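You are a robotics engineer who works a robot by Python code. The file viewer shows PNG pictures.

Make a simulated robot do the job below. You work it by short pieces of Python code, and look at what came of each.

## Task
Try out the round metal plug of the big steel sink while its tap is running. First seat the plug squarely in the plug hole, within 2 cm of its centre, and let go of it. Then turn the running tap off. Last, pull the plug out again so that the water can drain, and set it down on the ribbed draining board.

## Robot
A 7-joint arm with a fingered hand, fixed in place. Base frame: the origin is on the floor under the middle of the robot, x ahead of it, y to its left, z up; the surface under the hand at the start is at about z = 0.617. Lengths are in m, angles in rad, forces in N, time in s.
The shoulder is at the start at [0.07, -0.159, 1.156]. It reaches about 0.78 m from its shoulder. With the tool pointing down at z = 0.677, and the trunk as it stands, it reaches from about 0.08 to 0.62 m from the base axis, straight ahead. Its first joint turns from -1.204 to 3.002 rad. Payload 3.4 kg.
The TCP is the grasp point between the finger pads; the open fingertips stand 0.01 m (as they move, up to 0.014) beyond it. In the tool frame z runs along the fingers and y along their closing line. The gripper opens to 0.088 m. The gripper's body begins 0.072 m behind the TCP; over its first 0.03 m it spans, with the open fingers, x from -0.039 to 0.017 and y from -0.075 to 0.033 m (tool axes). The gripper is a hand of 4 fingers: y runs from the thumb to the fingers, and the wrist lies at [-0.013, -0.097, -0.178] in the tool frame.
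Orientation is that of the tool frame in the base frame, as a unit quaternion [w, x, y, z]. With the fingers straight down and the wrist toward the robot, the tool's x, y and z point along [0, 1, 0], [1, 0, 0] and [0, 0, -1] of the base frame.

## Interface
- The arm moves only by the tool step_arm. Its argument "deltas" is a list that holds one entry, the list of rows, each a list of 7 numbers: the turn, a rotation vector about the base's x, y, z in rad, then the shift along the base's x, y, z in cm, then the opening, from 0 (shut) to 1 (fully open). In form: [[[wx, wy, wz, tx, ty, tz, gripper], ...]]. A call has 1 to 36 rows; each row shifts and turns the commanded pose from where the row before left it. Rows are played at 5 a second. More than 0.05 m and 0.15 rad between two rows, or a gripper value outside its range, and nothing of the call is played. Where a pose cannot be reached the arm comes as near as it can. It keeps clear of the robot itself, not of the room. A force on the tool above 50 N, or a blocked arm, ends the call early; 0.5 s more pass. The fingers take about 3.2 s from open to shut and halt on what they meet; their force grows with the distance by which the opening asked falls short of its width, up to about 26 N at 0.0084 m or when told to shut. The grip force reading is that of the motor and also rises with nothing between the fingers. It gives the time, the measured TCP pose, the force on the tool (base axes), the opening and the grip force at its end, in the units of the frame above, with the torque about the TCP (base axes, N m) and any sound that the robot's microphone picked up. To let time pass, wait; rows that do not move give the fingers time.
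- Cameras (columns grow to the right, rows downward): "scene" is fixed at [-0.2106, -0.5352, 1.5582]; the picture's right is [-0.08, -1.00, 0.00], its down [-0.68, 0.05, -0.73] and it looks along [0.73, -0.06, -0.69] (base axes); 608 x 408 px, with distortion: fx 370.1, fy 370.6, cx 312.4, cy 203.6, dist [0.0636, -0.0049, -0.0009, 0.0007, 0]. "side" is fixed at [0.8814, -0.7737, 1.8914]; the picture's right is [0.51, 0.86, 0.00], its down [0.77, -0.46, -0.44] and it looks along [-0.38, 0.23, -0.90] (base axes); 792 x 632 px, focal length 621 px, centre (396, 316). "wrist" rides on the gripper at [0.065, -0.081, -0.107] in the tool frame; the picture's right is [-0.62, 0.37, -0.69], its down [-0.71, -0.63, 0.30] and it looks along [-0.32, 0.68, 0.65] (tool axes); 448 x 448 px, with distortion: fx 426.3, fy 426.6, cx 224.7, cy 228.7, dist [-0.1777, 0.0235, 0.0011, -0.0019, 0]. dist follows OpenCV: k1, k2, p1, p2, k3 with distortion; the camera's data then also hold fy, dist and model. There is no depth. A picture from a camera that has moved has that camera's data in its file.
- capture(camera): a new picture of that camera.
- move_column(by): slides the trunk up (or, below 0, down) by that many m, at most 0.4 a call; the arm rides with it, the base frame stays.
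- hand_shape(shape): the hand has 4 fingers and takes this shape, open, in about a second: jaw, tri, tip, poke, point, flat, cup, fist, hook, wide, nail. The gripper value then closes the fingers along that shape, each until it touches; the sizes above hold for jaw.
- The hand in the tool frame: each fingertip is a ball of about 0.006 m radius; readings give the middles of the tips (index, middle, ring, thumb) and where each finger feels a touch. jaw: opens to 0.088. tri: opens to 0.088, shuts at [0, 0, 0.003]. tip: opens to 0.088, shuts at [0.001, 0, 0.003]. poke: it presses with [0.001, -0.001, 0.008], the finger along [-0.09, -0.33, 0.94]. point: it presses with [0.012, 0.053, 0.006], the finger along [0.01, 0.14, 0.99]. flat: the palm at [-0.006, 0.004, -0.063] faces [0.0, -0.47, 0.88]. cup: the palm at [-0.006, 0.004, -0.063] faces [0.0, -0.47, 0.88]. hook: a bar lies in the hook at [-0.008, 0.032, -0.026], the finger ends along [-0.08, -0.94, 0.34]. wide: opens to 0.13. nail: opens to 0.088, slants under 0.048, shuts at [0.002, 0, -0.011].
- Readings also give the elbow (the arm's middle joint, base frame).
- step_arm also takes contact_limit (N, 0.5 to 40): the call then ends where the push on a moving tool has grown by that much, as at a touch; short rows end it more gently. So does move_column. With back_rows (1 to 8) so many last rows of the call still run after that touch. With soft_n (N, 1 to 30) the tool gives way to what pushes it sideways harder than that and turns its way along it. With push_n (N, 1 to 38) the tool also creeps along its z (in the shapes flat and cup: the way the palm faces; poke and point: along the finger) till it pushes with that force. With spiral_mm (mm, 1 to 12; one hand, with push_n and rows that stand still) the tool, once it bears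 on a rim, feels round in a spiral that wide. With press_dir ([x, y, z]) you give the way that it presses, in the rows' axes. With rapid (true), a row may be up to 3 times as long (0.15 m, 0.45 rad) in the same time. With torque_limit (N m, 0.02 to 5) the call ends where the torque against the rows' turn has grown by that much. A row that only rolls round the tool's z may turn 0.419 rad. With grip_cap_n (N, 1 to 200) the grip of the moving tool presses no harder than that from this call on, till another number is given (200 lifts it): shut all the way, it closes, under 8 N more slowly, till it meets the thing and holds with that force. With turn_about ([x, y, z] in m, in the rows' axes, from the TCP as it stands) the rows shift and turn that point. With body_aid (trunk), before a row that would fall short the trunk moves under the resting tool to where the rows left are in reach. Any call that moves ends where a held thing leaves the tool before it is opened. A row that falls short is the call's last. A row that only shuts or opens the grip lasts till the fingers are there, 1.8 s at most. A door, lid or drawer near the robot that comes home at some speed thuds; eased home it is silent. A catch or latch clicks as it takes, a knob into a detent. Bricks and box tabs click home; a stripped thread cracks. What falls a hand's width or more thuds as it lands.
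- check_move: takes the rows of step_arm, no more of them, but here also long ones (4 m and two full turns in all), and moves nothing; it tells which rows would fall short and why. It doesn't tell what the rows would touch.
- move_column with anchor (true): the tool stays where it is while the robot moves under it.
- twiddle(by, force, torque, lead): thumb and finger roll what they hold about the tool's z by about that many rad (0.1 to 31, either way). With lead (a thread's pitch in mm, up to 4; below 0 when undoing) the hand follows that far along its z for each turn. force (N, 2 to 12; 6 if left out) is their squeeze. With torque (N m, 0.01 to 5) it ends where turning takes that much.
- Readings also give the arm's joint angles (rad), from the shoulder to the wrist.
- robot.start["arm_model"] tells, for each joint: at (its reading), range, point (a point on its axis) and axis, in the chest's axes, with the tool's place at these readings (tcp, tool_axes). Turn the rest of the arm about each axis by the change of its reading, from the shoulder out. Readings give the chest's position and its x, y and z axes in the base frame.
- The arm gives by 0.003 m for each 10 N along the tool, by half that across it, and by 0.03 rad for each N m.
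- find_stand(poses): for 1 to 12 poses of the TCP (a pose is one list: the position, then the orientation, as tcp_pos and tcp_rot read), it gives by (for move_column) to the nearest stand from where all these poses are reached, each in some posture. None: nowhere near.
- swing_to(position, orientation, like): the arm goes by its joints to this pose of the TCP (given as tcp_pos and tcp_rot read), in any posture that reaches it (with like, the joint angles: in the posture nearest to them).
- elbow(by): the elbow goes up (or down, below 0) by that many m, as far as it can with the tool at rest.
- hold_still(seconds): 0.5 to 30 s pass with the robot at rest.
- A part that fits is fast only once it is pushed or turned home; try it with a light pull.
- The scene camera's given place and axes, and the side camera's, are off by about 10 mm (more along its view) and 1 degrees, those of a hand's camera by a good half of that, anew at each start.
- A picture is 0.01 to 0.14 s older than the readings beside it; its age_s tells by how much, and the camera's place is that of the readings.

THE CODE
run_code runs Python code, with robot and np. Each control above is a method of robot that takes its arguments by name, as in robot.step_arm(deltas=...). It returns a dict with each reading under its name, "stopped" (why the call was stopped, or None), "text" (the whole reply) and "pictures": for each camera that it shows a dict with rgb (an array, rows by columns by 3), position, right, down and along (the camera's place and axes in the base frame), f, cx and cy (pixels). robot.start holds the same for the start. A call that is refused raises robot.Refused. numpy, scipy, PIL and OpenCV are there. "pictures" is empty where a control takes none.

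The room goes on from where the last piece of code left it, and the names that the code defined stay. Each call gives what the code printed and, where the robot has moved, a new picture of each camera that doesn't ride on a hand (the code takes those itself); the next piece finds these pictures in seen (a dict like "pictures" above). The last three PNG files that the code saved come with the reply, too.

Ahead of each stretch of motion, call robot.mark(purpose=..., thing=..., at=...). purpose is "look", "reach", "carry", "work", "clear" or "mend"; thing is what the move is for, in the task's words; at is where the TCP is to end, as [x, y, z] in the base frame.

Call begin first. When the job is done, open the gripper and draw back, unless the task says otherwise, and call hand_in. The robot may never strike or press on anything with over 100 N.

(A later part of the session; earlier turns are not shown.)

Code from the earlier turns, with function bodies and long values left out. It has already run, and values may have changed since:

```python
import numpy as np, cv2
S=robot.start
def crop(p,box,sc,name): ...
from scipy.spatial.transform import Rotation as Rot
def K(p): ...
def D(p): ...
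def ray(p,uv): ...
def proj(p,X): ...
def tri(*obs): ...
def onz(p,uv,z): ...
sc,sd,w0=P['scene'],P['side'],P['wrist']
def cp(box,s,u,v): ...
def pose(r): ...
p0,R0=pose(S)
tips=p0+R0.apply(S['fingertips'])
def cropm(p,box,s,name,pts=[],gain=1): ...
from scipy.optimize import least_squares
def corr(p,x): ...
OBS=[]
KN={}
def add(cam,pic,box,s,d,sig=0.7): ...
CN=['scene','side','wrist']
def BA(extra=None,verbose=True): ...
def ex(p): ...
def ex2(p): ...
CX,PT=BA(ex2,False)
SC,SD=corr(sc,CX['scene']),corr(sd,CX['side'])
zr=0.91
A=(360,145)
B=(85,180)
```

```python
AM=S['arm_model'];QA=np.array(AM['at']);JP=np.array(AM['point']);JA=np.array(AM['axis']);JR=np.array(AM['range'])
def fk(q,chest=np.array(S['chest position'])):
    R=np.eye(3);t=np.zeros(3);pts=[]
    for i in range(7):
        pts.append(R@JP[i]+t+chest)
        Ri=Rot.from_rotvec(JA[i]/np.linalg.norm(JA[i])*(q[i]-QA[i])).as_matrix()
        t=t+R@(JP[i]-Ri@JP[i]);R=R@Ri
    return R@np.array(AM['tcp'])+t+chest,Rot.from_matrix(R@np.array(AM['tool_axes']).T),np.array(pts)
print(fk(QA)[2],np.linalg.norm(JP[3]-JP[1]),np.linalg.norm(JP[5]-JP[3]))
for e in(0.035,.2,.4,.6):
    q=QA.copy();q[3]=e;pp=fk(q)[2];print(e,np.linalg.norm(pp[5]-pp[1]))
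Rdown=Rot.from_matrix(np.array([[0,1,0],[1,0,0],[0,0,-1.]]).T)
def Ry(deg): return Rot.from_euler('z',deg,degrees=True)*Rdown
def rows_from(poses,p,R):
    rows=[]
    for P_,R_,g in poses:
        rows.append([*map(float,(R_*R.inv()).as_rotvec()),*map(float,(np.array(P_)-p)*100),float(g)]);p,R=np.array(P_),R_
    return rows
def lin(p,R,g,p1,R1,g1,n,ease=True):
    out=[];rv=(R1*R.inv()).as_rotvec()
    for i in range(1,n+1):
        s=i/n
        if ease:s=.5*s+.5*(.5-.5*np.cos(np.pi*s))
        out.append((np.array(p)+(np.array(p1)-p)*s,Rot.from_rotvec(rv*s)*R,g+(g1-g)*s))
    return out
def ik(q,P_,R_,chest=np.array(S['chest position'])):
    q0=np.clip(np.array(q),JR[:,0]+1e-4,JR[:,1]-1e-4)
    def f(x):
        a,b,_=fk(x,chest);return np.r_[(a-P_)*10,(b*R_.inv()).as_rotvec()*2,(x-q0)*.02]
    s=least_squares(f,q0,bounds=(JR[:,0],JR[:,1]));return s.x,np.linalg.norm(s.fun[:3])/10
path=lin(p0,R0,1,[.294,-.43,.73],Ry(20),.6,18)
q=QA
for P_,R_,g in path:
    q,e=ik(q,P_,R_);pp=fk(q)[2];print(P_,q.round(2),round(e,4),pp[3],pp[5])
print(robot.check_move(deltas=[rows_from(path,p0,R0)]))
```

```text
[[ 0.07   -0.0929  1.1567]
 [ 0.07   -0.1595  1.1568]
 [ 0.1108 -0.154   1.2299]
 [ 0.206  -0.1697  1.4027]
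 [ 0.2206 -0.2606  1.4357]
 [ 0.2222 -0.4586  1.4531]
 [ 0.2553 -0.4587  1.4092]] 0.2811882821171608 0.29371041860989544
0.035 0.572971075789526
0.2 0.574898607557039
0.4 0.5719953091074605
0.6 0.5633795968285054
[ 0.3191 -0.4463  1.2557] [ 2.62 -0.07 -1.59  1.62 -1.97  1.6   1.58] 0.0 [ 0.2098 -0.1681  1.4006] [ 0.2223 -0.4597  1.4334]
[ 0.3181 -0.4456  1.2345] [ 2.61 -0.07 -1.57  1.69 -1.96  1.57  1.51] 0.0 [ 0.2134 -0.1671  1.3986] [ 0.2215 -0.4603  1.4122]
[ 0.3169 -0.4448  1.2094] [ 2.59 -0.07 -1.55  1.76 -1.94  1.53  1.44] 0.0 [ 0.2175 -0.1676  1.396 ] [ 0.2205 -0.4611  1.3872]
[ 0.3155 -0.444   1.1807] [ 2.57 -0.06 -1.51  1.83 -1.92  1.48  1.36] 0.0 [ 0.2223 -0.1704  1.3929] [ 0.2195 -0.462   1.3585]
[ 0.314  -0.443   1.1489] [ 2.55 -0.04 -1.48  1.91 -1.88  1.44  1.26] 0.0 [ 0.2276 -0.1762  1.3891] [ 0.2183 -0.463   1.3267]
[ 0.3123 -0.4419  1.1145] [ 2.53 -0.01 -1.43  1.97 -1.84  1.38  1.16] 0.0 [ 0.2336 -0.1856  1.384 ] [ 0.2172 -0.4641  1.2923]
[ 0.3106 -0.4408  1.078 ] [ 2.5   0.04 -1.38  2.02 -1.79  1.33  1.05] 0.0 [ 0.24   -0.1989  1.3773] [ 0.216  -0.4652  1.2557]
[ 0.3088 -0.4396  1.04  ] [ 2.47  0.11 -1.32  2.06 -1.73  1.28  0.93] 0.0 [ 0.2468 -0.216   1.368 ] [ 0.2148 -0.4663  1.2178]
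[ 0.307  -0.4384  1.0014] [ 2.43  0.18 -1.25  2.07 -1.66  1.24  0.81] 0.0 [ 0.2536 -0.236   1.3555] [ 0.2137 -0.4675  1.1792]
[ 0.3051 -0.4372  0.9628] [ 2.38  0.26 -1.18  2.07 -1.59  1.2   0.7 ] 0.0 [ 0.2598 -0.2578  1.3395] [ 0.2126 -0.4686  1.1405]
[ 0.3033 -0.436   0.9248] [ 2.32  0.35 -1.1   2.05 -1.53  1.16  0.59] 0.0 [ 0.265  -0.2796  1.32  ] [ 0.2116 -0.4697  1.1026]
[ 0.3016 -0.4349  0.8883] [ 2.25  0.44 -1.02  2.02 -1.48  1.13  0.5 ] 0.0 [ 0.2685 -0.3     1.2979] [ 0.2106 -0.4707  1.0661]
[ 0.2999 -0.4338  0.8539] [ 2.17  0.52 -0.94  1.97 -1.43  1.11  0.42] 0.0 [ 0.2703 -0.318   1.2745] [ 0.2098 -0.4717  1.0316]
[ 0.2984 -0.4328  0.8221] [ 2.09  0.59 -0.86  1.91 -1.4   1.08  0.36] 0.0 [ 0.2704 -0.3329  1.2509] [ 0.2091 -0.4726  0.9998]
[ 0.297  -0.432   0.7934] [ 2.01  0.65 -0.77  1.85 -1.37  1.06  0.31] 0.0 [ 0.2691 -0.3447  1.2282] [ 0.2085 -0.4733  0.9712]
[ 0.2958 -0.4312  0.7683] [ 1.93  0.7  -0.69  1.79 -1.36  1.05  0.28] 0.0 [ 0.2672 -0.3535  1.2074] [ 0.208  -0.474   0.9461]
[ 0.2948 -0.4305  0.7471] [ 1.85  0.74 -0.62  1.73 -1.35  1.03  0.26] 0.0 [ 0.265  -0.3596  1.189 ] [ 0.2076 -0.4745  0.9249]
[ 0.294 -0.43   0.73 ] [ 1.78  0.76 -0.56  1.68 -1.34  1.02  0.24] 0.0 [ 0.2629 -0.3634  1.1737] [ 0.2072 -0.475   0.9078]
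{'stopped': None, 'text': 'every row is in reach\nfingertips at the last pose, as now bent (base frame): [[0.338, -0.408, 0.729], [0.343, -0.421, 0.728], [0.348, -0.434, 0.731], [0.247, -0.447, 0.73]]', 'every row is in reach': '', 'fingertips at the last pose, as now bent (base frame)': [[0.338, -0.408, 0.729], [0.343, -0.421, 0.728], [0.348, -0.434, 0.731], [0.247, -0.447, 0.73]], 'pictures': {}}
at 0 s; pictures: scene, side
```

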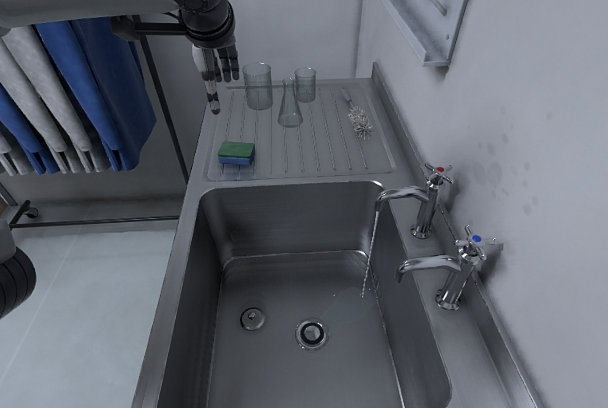

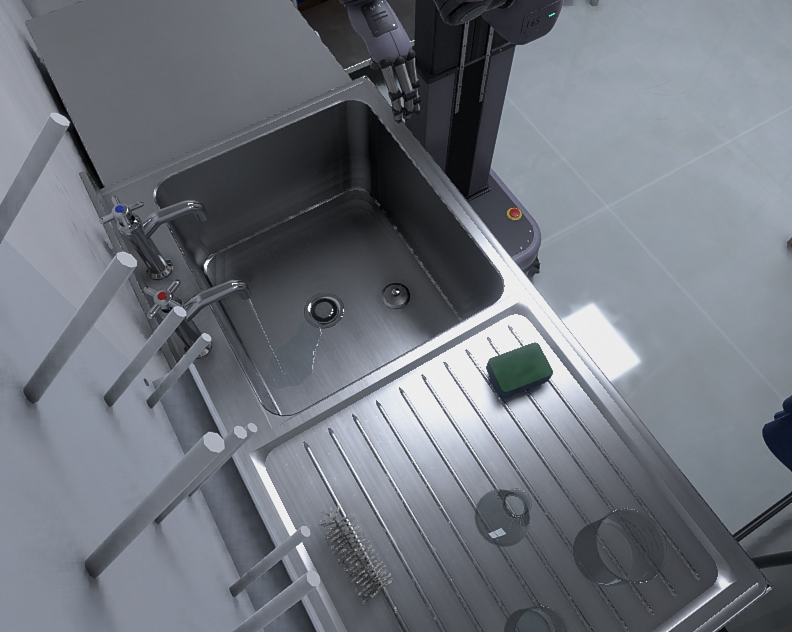

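```python
CUR={'p':p0.copy(),'R':R0,'g':1.0}
def show(r):
    print(r['text'])
def go(path,**kw):
    global last
    r=robot.step_arm(deltas=[rows_from(path,CUR['p'],CUR['R'])],**kw)
    last=r
    if r['stopped']: CUR['p'],CUR['R']=pose(r);CUR['g']=path[-1][2]
    else: CUR['p'],CUR['R'],CUR['g']=np.array(path[-1][0]),path[-1][1],path[-1][2]
    show(r);return r
def to(p1,R1,g1,n,ease=True): return lin(CUR['p'],CUR['R'],CUR['g'],p1,R1,g1,n,ease)
def cap(c): return robot.capture(camera=c)['pictures'][c]
robot.mark(purpose='reach',thing='round metal plug',at=[.294,-.43,.645])
show(robot.hand_shape(shape='tri'))
r1=go(to([.294,-.43,.73],Ry(20),.6,18))
w1=cap('wrist')
cropm(w1,(0,0,448,448),2,'a.png',proj(corr(w1,CX['wrist']),[PT['knob'],PT['plug']]),1.5)
```

```text
time_s: 0.9
tcp_pos: [0.3202, -0.4471, 1.273]
tcp_rot: [-0.001, 0.708, 0.706, 0.001]
force: [0.0, 0.2, -0.1]
ft_torque: [-0.05, -0.01, 0.02]
grip_width: 0.0864
grasp_force: 0.1
shape: tri
fingertips: [[0.0069, 0.0483, 0.0022], [-0.0067, 0.0503, 0.003], [-0.0206, -0.006, -0.0435], [0.0003, -0.0506, 0.0015]]
joint angles: [2.632, -0.063, -1.606, 1.552, -1.986, 1.635, 1.632]
elbow: [0.2057, -0.1694, 1.4012]
trunk travel left (down, up): [-0.778, 0.062]
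chest position: [0.0001, -0.0023, 1.1563]
chest axes: [[1.0, 0.0, -0.0001], [0.0, 1.0, 0.0014], [0.0001, -0.0014, 1.0]]
time_s: 5.8
tcp_pos: [0.2944, -0.4297, 0.7318]
tcp_rot: [0.0, 0.572, 0.82, 0.002]
force: [0.0, 0.3, -0.1]
ft_torque: [0.0, 0.0, -0.01]
grip_width: 0.054
grasp_force: 0.1
shape: tri
fingertips: [[0.007, 0.0335, 0.0042], [-0.0079, 0.0316, 0.0028], [-0.0203, -0.0063, -0.0474], [0.0, -0.0329, 0.0032]]
joint angles: [1.827, 0.785, -0.567, 1.695, -1.374, 0.993, 0.232]
elbow: [0.2583, -0.3669, 1.1803]
joints allow a turn about the tool's z of: [6.283, -4.538]
trunk travel left (down, up): [-0.778, 0.062]
chest position: [0.001, -0.0024, 1.1554]
chest axes: [[1.0, 0.0, -0.0002], [0.0, 1.0, 0.0018], [0.0002, -0.0018, 1.0]]
at 6 s; pictures: scene, side, a.png
```

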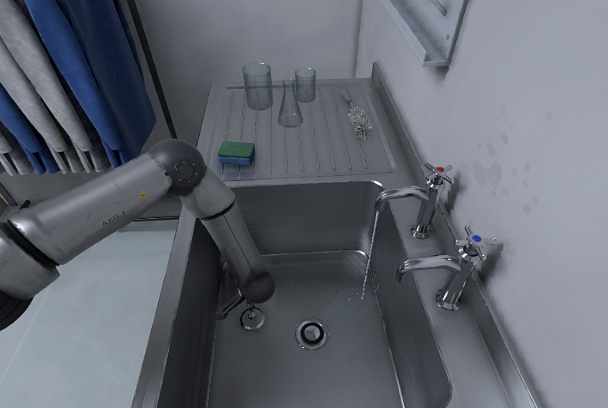

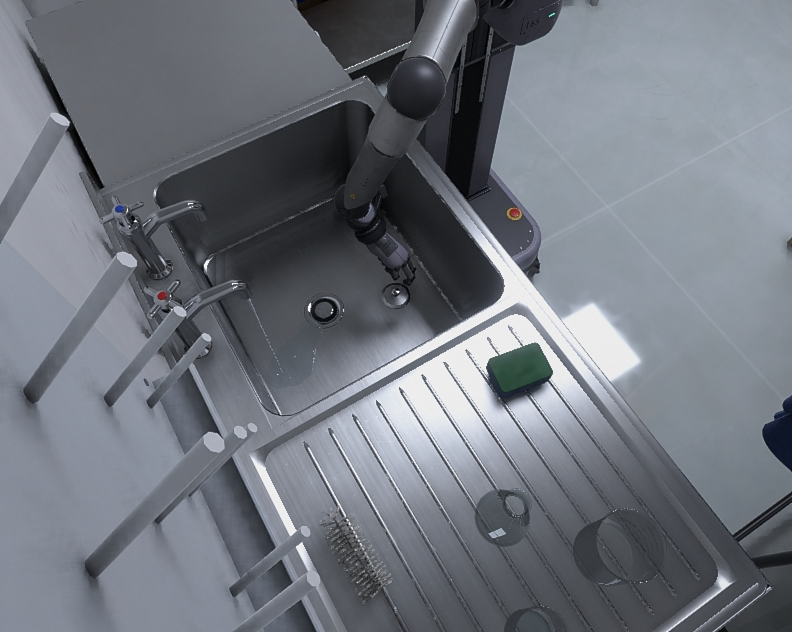

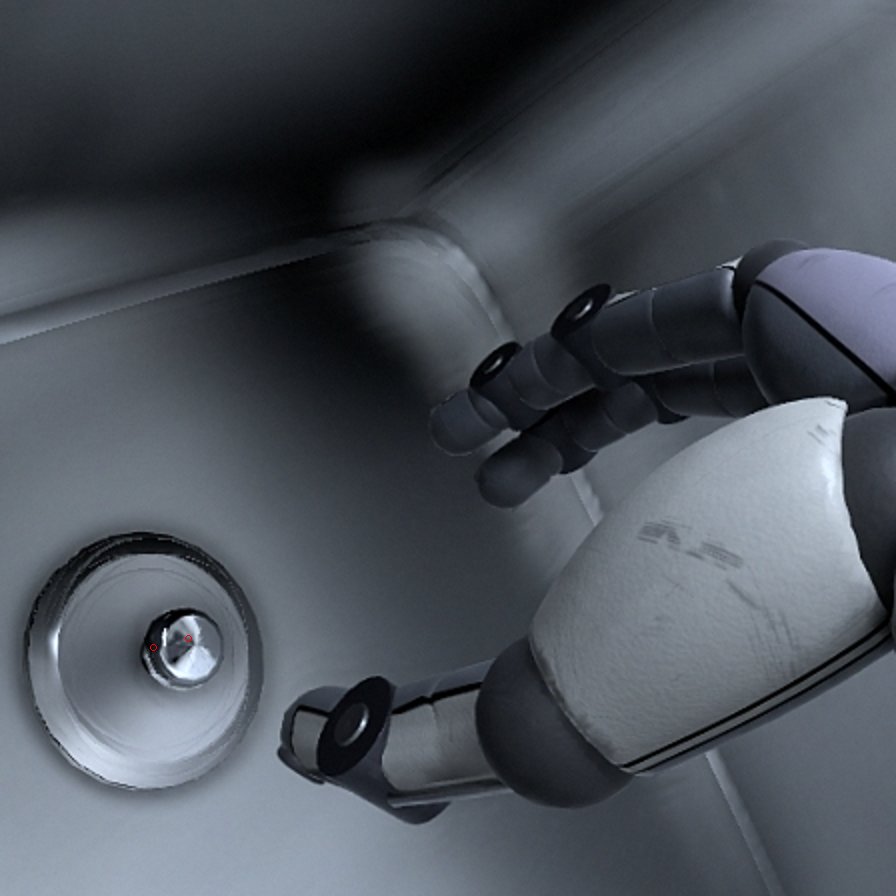

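```python
p1,R1=pose(r1);tips1=p1+R1.apply(r1['fingertips'])
W1=corr(w1,CX['wrist'])
cropm(w1,(0,255,150,405),7,'a.png',[],1.5)
cropm(w1,(120,170,320,420),4,'b.png',proj(W1,tips1),2)
s1=seen
cropm(s1['side'],(365,245,435,315),12,'c.png',proj(SD,tips1),1.8)
```

```text
at 6 s; pictures: a.png, b.png, c.png
```

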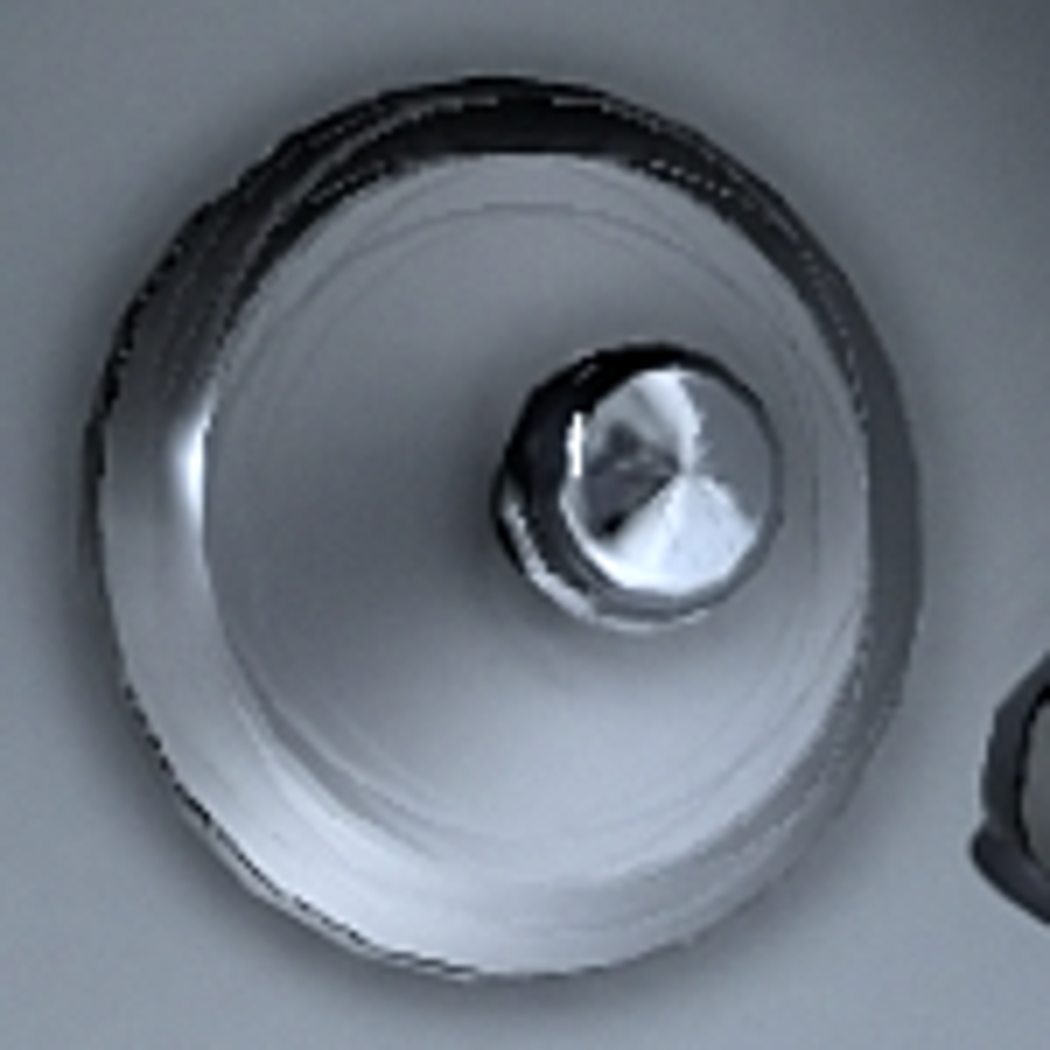

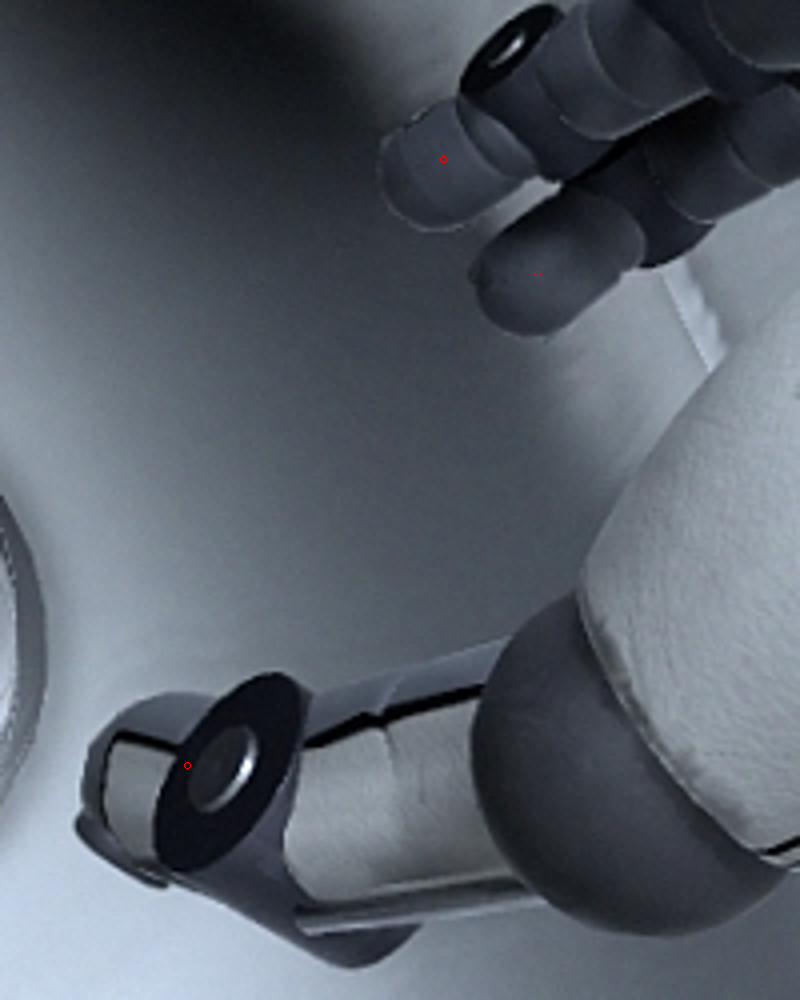

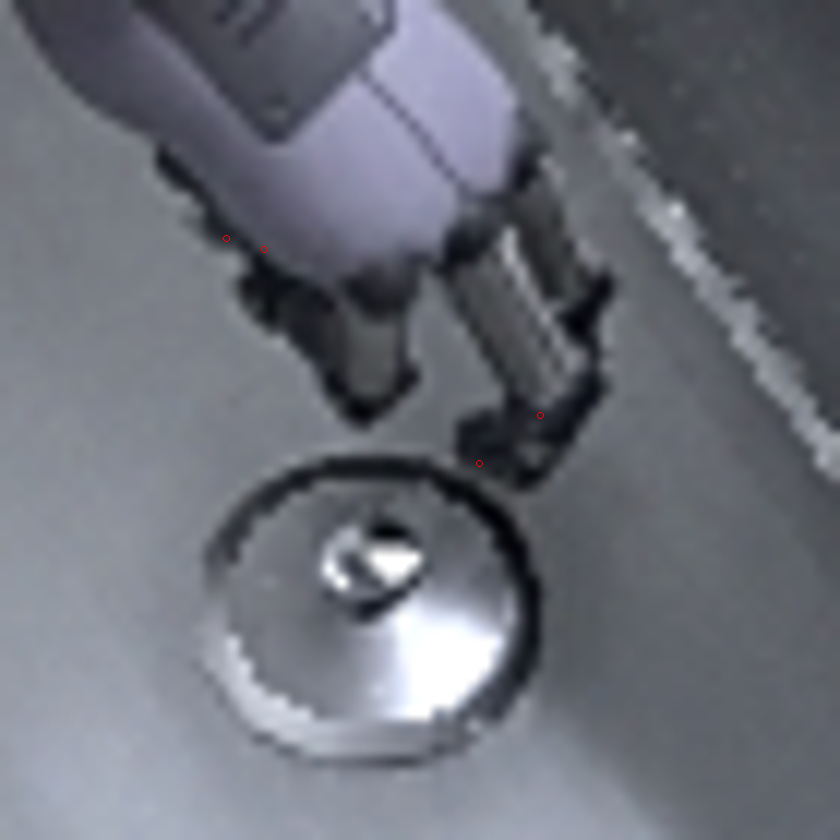

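```python
for i in range(4):KN['u%d'%i]=tips1[i]
add('wrist',w1,(120,170),4,dict(u0=(440,168),u1=(533,277),u3=(168,775)),2)
add('side',sd,(365,245),12,dict(u1=(490,448)),1.2)
add('wrist',w1,(0,255),7,dict(knob=(648,485),plug=(508,524)),1)
CX,PT=BA(ex2,True)
SC,SD,W1=corr(sc,CX['scene']),corr(sd,CX['side']),corr(w1,CX['wrist'])
def circ(cam,uvs,z):
    X=np.array([onz(cam,uv,z)[:2] for uv in uvs]);A=np.c_[2*X,np.ones(len(X))];s=np.linalg.lstsq(A,(X**2).sum(1),rcond=None)[0]
    r=np.sqrt(s[2]+s[0]**2+s[1]**2);return s[:2],round(r,4),round(np.std(np.linalg.norm(X-s[:2],axis=1)),5)
b=(0,255)
inner=[cp(b,7,*u) for u in[(520,153),(205,480),(868,520),(350,195),(760,235),(250,700)]]
outer=[cp(b,7,*u) for u in[(520,97),(103,520),(921,530),(500,972),(800,232),(800,858),(210,828)]]
kn=[cp(b,7,*u) for u in[(655,345),(783,480),(650,618),(530,480),(745,380),(745,580)]]
for z in(.62,.625,.63,.635,.64,.645,.65):print(z,circ(W1,outer,z),circ(W1,inner,z),circ(W1,kn,z),onz(W1,cp(b,7,683,472),z))
```

```text
cost 13.269293445282793 78
[[ 0.0099  0.0114 -0.0063 -0.0188  0.011  -0.0019]
 [-0.0037 -0.004   0.0084 -0.0015 -0.0018  0.0038]
 [ 0.0009  0.0078  0.0025 -0.0117  0.0015 -0.0078]]
bk [ 0.9538 -0.4654  1.0218] [0.0029 0.0032 0.0023]
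blue [ 0.1513 -0.8487  1.088 ] [0.0023 0.0019 0.0014]
f1 [ 1.054  -0.3681  0.8968] [0.0035 0.0037 0.0027]
f2 [ 1.0541 -0.4117  0.8955] [0.0034 0.0038 0.0035]
f3 [ 1.0536 -0.4562  0.8967] [0.0034 0.0038 0.0031]
fl [ 0.8335 -0.5655  1.0387] [0.0026 0.0027 0.0026]
hole [ 0.2403 -0.5904  0.6199] [0.0017 0.0013 0.0025]
knob [ 0.294  -0.4321  0.6431] [0.0014 0.0007 0.0024]
plug [ 0.2934 -0.4318  0.6226] [0.0014 0.0007 0.0026]
r1 [ 0.5726 -0.367   0.8988] [0.0019 0.0017 0.0019]
r10 [ 0.5721 -0.7692  0.8988] [0.0025 0.0021 0.002 ]
r2 [ 0.5722 -0.4112  0.8982] [0.0019 0.0017 0.0025]
r3 [ 0.5722 -0.4563  0.8991] [0.0019 0.0016 0.0019]
r4 [ 0.5723 -0.501   0.8986] [0.0019 0.0017 0.0024]
r5 [ 0.5726 -0.545   0.8998] [0.0019 0.0017 0.002 ]
r6 [ 0.5723 -0.5898  0.8998] [0.002  0.0017 0.002 ]
r7 [ 0.5726 -0.6346  0.9   ] [0.0021 0.0018 0.0021]
r8 [ 0.5728 -0.6797  0.8996] [0.0022 0.0019 0.0019]
r9 [ 0.5725 -0.7243  0.8988] [0.0024 0.002  0.0024]
red [ 0.331  -0.8489  1.088 ] [0.0022 0.0017 0.0012]
sp [ 0.6536 -0.4065  0.9252] [0.0021 0.0019 0.002 ]
0.62 (array([ 0.2968, -0.4335]), np.float64(0.0335), np.float64(0.00025)) (array([ 0.2988, -0.4328]), np.float64(0.0279), np.float64(0.00049)) (array([ 0.3073, -0.4355]), np.float64(0.0109), np.float64(0.00022)) [ 0.3093 -0.4361  0.62  ]
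0.625 (array([ 0.2945, -0.4328]), np.float64(0.0327), np.float64(0.00024)) (array([ 0.2963, -0.4321]), np.float64(0.0272), np.float64(0.00048)) (array([ 0.3047, -0.4348]), np.float64(0.0106), np.float64(0.00021)) [ 0.3067 -0.4353  0.625 ]
0.63 (array([ 0.2921, -0.4321]), np.float64(0.032), np.float64(0.00024)) (array([ 0.2939, -0.4314]), np.float64(0.0266), np.float64(0.00046)) (array([ 0.3021, -0.434 ]), np.float64(0.0104), np.float64(0.00021)) [ 0.304  -0.4346  0.63  ]
0.635 (array([ 0.2897, -0.4315]), np.float64(0.0312), np.float64(0.00023)) (array([ 0.2915, -0.4308]), np.float64(0.0259), np.float64(0.00045)) (array([ 0.2995, -0.4333]), np.float64(0.0101), np.float64(0.0002)) [ 0.3013 -0.4338  0.635 ]
0.64 (array([ 0.2873, -0.4308]), np.float64(0.0304), np.float64(0.00022)) (array([ 0.2891, -0.4301]), np.float64(0.0253), np.float64(0.00044)) (array([ 0.2969, -0.4326]), np.float64(0.0099), np.float64(0.0002)) [ 0.2987 -0.4331  0.64  ]
0.645 (array([ 0.285 , -0.4301]), np.float64(0.0296), np.float64(0.00022)) (array([ 0.2867, -0.4294]), np.float64(0.0246), np.float64(0.00043)) (array([ 0.2942, -0.4318]), np.float64(0.0096), np.float64(0.00019)) [ 0.296  -0.4323  0.645 ]
0.65 (array([ 0.2826, -0.4294]), np.float64(0.0288), np.float64(0.00021)) (array([ 0.2843, -0.4288]), np.float64(0.024), np.float64(0.00042)) (array([ 0.2916, -0.4311]), np.float64(0.0093), np.float64(0.00019)) [ 0.2933 -0.4316  0.65  ]
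at 6 s; pictures: none, as the robot has not moved
```

```python
robot.mark(purpose='reach',thing='round metal plug',at=[.294,-.432,.644])
r2=go(to([.2937,-.4322,.6435],Ry(20),.4,6))
w2=cap('wrist');W2=corr(w2,CX['wrist'])
p2,R2=pose(r2)
cropm(w2,(90,170,330,410),4,'a.png',proj(W2,[[.294,-.432,.645],[.294,-.432,.649],[.294,-.432,.629],*(p2+R2.apply(r2['fingertips']))]),1.5)
```

```text
time_s: 7.5
tcp_pos: [0.2924, -0.4324, 0.6461]
tcp_rot: [-0.001, 0.572, 0.82, 0.003]
force: [0.2, 0.9, 0.5]
ft_torque: [0.0, 0.0, 0.02]
grip_width: 0.0331
grasp_force: 0.0
shape: tri
fingertips: [[0.0076, 0.0229, 0.0041], [-0.0081, 0.0241, 0.005], [-0.0209, -0.0065, -0.0459], [-0.0007, -0.0239, 0.003]]
joint angles: [1.391, 0.841, -0.218, 1.372, -1.325, 0.958, 0.255]
elbow: [0.2412, -0.3738, 1.0956]
joints allow a turn about the tool's z of: [5.934, -4.538]
trunk travel left (down, up): [-0.778, 0.062]
chest position: [0.001, -0.0025, 1.1554]
chest axes: [[1.0, 0.0, -0.0002], [0.0, 1.0, 0.0019], [0.0002, -0.0019, 1.0]]
at 8 s; pictures: scene, side, a.png
```

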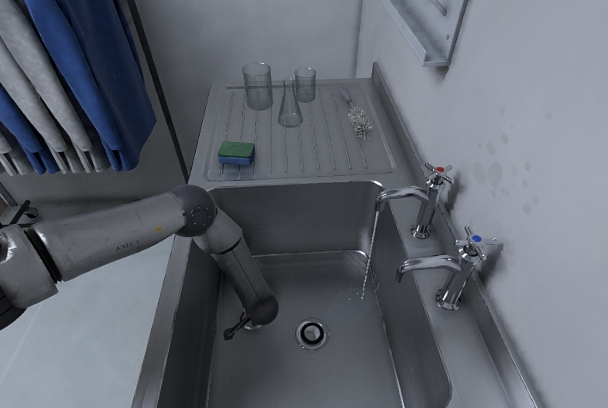

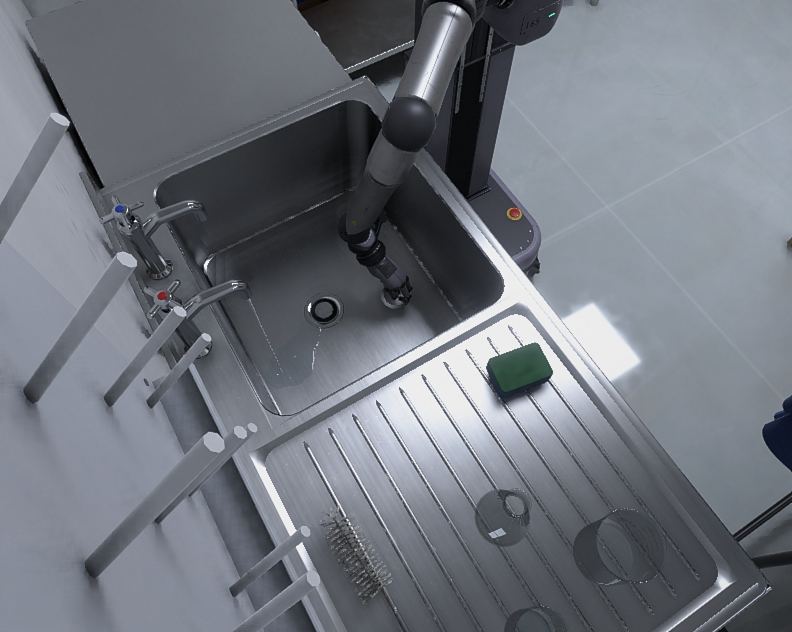

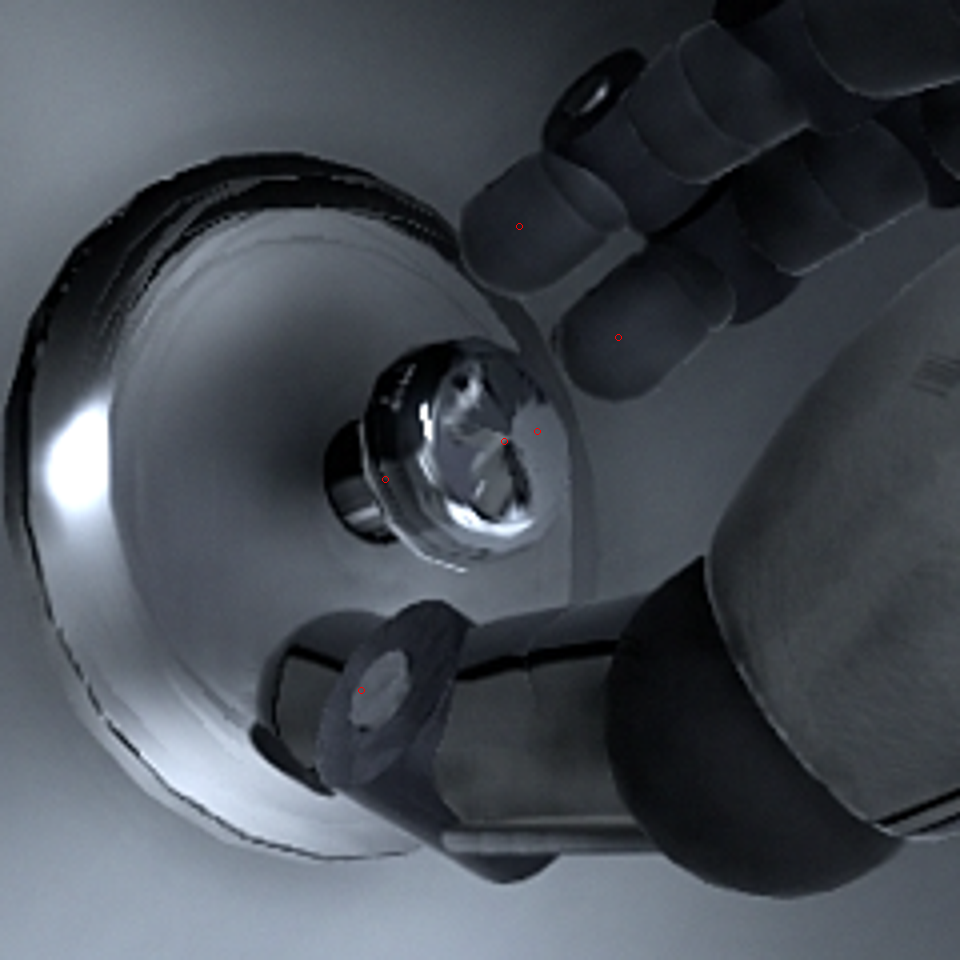

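```python
b2=(90,170)
print('apex',tri((W1,cp(b,7,683,472)),(W2,cp(b2,4,508,438))))
print('head',tri((W1,cp(b,7,643,487)),(W2,cp(b2,4,468,454))))
inner2=[cp(b2,4,*u) for u in[(295,207),(110,480),(570,520),(185,250),(430,255),(128,590)]]
outer2=[cp(b2,4,*u) for u in[(285,178),(24,500),(594,540),(350,858),(430,215),(140,757),(55,620)]]
for z in(.62,.625,.63,.635,.64,.645):print(z,circ(W2,outer2,z),circ(W2,inner2,z),onz(W2,cp(b2,4,378,480),z),onz(W2,cp(b2,4,468,454),z),onz(W2,cp(b2,4,508,438),z))
```

```text
apex (array([ 0.2977, -0.4328,  0.6418]), [0.0, 0.0])
head (array([ 0.2967, -0.4328,  0.6375]), [0.0, 0.0])
0.62 (array([ 0.2963, -0.4333]), np.float64(0.0335), np.float64(0.00058)) (array([ 0.2986, -0.4331]), np.float64(0.0282), np.float64(0.00029)) [ 0.3008 -0.4335  0.62  ] [ 0.313  -0.4368  0.62  ] [ 0.3192 -0.438   0.62  ]
0.625 (array([ 0.2923, -0.4323]), np.float64(0.0322), np.float64(0.00056)) (array([ 0.2945, -0.4321]), np.float64(0.0271), np.float64(0.00027)) [ 0.2966 -0.4325  0.625 ] [ 0.3083 -0.4357  0.625 ] [ 0.3143 -0.4368  0.625 ]
0.63 (array([ 0.2882, -0.4313]), np.float64(0.0308), np.float64(0.00053)) (array([ 0.2904, -0.4311]), np.float64(0.0259), np.float64(0.00026)) [ 0.2924 -0.4314  0.63  ] [ 0.3037 -0.4345  0.63  ] [ 0.3093 -0.4356  0.63  ]
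0.635 (array([ 0.2842, -0.4302]), np.float64(0.0295), np.float64(0.00051)) (array([ 0.2863, -0.43  ]), np.float64(0.0248), np.float64(0.00025)) [ 0.2882 -0.4304  0.635 ] [ 0.299  -0.4333  0.635 ] [ 0.3044 -0.4344  0.635 ]
0.64 (array([ 0.2802, -0.4292]), np.float64(0.0282), np.float64(0.00049)) (array([ 0.2822, -0.429 ]), np.float64(0.0237), np.float64(0.00024)) [ 0.284  -0.4294  0.64  ] [ 0.2943 -0.4321  0.64  ] [ 0.2995 -0.4332  0.64  ]
0.645 (array([ 0.2762, -0.4282]), np.float64(0.0269), np.float64(0.00047)) (array([ 0.278, -0.428]), np.float64(0.0226), np.float64(0.00023)) [ 0.2798 -0.4283  0.645 ] [ 0.2896 -0.431   0.645 ] [ 0.2946 -0.4319  0.645 ]
at 8 s; pictures: none, as the robot has not moved
```

```python
robot.mark(purpose='reach',thing='round metal plug',at=[.296,-.4326,.641])
tg=CUR['p']+np.array([.003,-.0003,-.005])
path=to(tg,Ry(20),.3,2)+[(tg,Ry(20),0)]*2
r3=go(path,grip_cap_n=10)
w3=cap('wrist');W3=corr(w3,CX['wrist'])
p3,R3=pose(r3)
cropm(w3,(90,170,330,410),4,'a.png',proj(W3,[[.2965,-.4327,.643],*(p3+R3.apply(r3['fingertips']))]),1.8)
```

```text
time_s: 10.1
tcp_pos: [0.2961, -0.4316, 0.6394]
tcp_rot: [0.0, 0.572, 0.82, 0.002]
force: [-0.1, 0.1, 0.4]
mean force: [-0.24, 0.05, 0.18]
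ft_torque: [0.01, -0.02, 0.02]
grip_width: 0.0163
grasp_force: 7.1
shape: tri
fingertips: [[0.0068, 0.014, 0.0026], [-0.0072, 0.0121, 0.0031], [-0.0214, -0.0063, -0.0519], [0.0001, -0.0138, 0.0021]]
touch: [[0.0057, 0.0101, 0.0037], [-0.0048, 0.0086, 0.0029], -, [0.002, -0.0105, 0.0022]]
joint angles: [1.365, 0.834, -0.201, 1.344, -1.319, 0.955, 0.267]
elbow: [0.2423, -0.3722, 1.0922]
joints allow a turn about the tool's z of: [6.109, -4.538]
trunk travel left (down, up): [-0.778, 0.062]
chest position: [0.0009, -0.0024, 1.1554]
chest axes: [[1.0, 0.0, -0.0002], [0.0, 1.0, 0.0018], [0.0002, -0.0018, 1.0]]
at 10 s; pictures: scene, side, a.png
```

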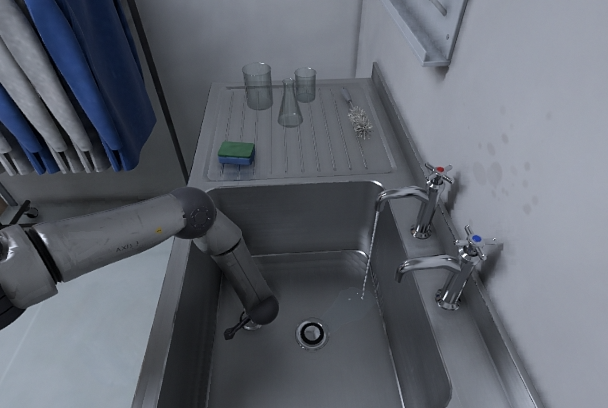

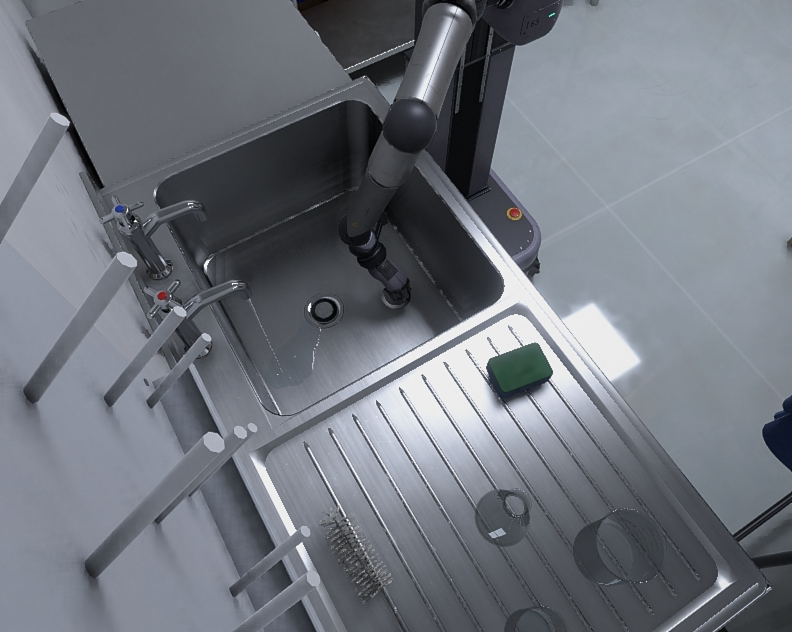

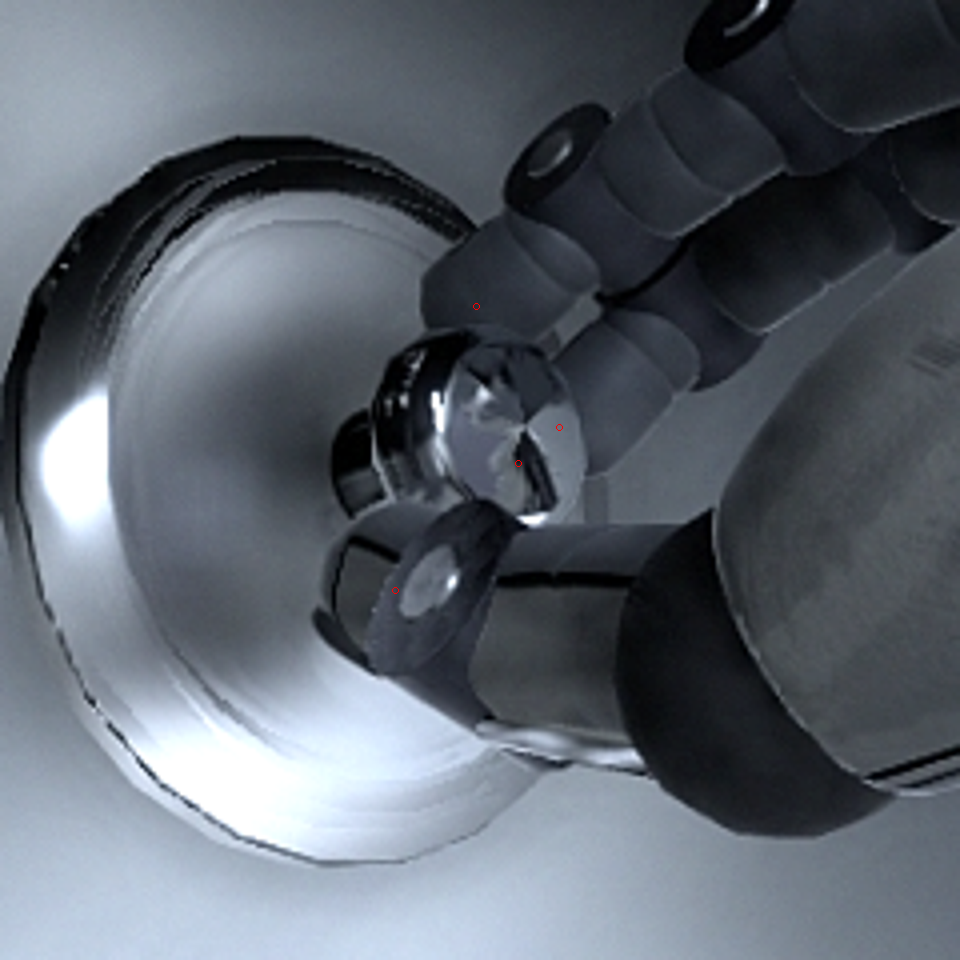

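```python
def bez(ctrl,R1,g1,n,R0_=None,g0=None):
    from math import comb
    ctrl=np.array(ctrl,float);m=len(ctrl)-1;R0_=CUR['R'] if R0_ is None else R0_;g0=CUR['g'] if g0 is None else g0
    rv=(R1*R0_.inv()).as_rotvec();out=[]
    ts=np.linspace(0,1,400);C=sum(comb(m,k)*(ts**k*(1-ts)**(m-k))[:,None]*ctrl[k] for k in range(m+1))
    L=np.r_[0,np.cumsum(np.linalg.norm(np.diff(C,axis=0),axis=1))];L/=L[-1]
    for i in range(1,n+1):
        s=i/n;s=.5*s+.5*(.5-.5*np.cos(np.pi*s))
        out.append((np.array([np.interp(s,L,C[:,k]) for k in range(3)]),Rot.from_rotvec(rv*s)*R0_,g0+(g1-g0)*s))
    return out
def sim(path,q=None,every=1,chest=None):
    q=np.array(last['joint angles']) if q is None else q
    ch=np.array(last['chest position']) if chest is None else chest
    for i,(P_,R_,g) in enumerate(path):
        q,e=ik(q,P_,R_,ch);pp=fk(q,ch)[2]
        if i%every==0 or i==len(path)-1:print(np.round(P_,3),q.round(2),round(e,4),'el',pp[3].round(3),'wr',pp[5].round(3),'cam',(P_+R_.apply([.065,-.081,-.107])).round(3))
    return q
c=CUR['p']
path=bez([c,c+[0,0,.06],[.2423,-.591,.71],[.2423,-.591,.675]],Ry(-25),0,11)
q=sim(path);sim([(np.array([.2423,-.591,.64]),Ry(-25),0)],q)
print(robot.check_move(deltas=[rows_from(path+[(np.array([.2423,-.591,.635]),Ry(-25),0)],CUR['p'],CUR['R'])])['text'])
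```

```text
[ 0.296 -0.434  0.649] [ 1.41  0.85 -0.22  1.39 -1.29  0.94  0.26] 0.0 el [ 0.244 -0.374  1.1  ] wr [ 0.207 -0.475  0.827] cam [ 0.199 -0.397  0.756]
[ 0.294 -0.442  0.662] [ 1.48  0.87 -0.27  1.44 -1.28  0.93  0.27] 0.0 el [ 0.242 -0.378  1.113] wr [ 0.203 -0.478  0.84 ] cam [ 0.199 -0.399  0.769]
[ 0.289 -0.455  0.673] [ 1.54  0.89 -0.31  1.47 -1.26  0.93  0.29] 0.0 el [ 0.238 -0.383  1.123] wr [ 0.196 -0.485  0.851] cam [ 0.198 -0.405  0.78 ]
[ 0.283 -0.473  0.682] [ 1.58  0.92 -0.36  1.47 -1.24  0.92  0.34] 0.0 el [ 0.232 -0.389  1.13 ] wr [ 0.187 -0.495  0.86 ] cam [ 0.196 -0.416  0.789]
[ 0.276 -0.494  0.689] [ 1.6   0.96 -0.39  1.46 -1.23  0.91  0.4 ] 0.0 el [ 0.224 -0.394  1.134] wr [ 0.179 -0.506  0.867] cam [ 0.195 -0.429  0.796]
[ 0.268 -0.515  0.693] [ 1.61  0.99 -0.4   1.43 -1.21  0.9   0.46] 0.0 el [ 0.216 -0.399  1.135] wr [ 0.171 -0.519  0.871] cam [ 0.193 -0.443  0.8  ]
[ 0.261 -0.537  0.695] [ 1.59  1.02 -0.4   1.38 -1.2   0.87  0.53] 0.0 el [ 0.208 -0.404  1.133] wr [ 0.163 -0.532  0.872] cam [ 0.193 -0.458  0.802]
[ 0.254 -0.556  0.694] [ 1.56  1.05 -0.38  1.33 -1.19  0.85  0.6 ] 0.0 el [ 0.2   -0.408  1.129] wr [ 0.157 -0.544  0.872] cam [ 0.193 -0.473  0.801]
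[ 0.248 -0.574  0.691] [ 1.51  1.08 -0.34  1.27 -1.19  0.82  0.67] 0.0 el [ 0.193 -0.41   1.122] wr [ 0.153 -0.554  0.868] cam [ 0.193 -0.486  0.798]
[ 0.244 -0.586  0.684] [ 1.43  1.09 -0.28  1.21 -1.17  0.79  0.72] 0.0 el [ 0.188 -0.411  1.112] wr [ 0.15  -0.561  0.862] cam [ 0.194 -0.495  0.791]
[ 0.242 -0.591  0.675] [ 1.35  1.09 -0.21  1.16 -1.14  0.77  0.75] 0.0 el [ 0.186 -0.41   1.102] wr [ 0.149 -0.561  0.853] cam [ 0.196 -0.498  0.782]
[ 0.242 -0.591  0.64 ] [ 1.06  1.01 -0.05  0.99 -1.07  0.79  0.83] 0.0 el [ 0.185 -0.398  1.059] wr [ 0.149 -0.561  0.818] cam [ 0.196 -0.498  0.747]
every row is in reach
fingertips at the last pose, as now bent (base frame): [[0.258, -0.59, 0.633], [0.251, -0.602, 0.633], [0.228, -0.607, 0.688], [0.229, -0.585, 0.634]]
at 10 s; pictures: scene, side
```

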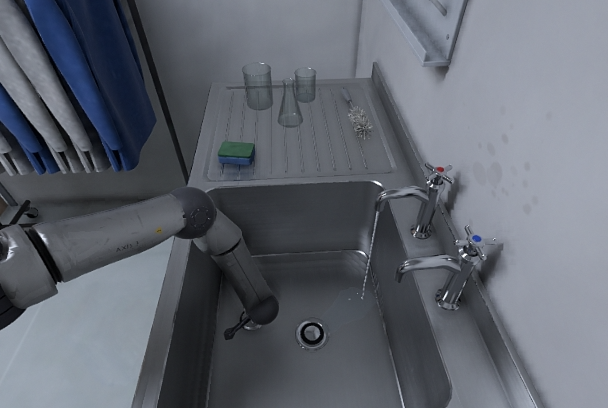

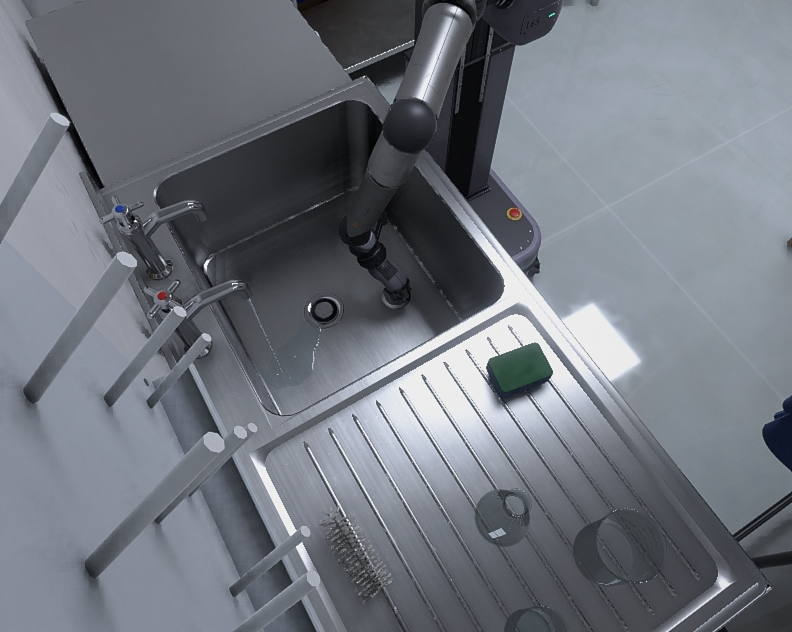

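```python
robot.mark(purpose='carry',thing='round metal plug',at=[.2423,-.591,.64])
r4=go(path)
w4=cap('wrist');W4=corr(w4,CX['wrist'])
p4,R4=pose(r4)
def ring(c,r,n=36): return [np.array(c)+r*np.array([np.cos(a),np.sin(a),0]) for a in np.linspace(0,2*np.pi,n,endpoint=False)]
cropm(w4,(0,170,300,448),4,'a.png',proj(W4,ring([.2423,-.591,.617],.046)),1.5)
```

```text
time_s: 12.8
tcp_pos: [0.2414, -0.5893, 0.6749]
tcp_rot: [-0.003, 0.842, 0.54, -0.001]
force: [0.3, 0.7, -0.3]
ft_torque: [0.0, 0.0, 0.01]
grip_width: 0.0164
grasp_force: 6.9
shape: tri
fingertips: [[0.0068, 0.014, 0.0026], [-0.0072, 0.0121, 0.0031], [-0.0211, -0.0033, -0.055], [0.0008, -0.0144, 0.0023]]
touch: [[0.0062, 0.0099, 0.0033], [-0.0051, 0.0097, 0.0024], -, [0.002, -0.0109, 0.0012]]
joint angles: [1.382, 1.105, -0.215, 1.175, -1.162, 0.761, 0.738]
elbow: [0.1815, -0.4118, 1.1042]
joints allow a turn about the tool's z of: [2.618, -0.698]
trunk travel left (down, up): [-0.778, 0.062]
chest position: [0.0013, -0.0022, 1.1556]
chest axes: [[1.0, 0.0, 0.0], [0.0, 1.0, 0.0022], [0.0, -0.0022, 1.0]]
at 13 s; pictures: scene, side, a.png
```

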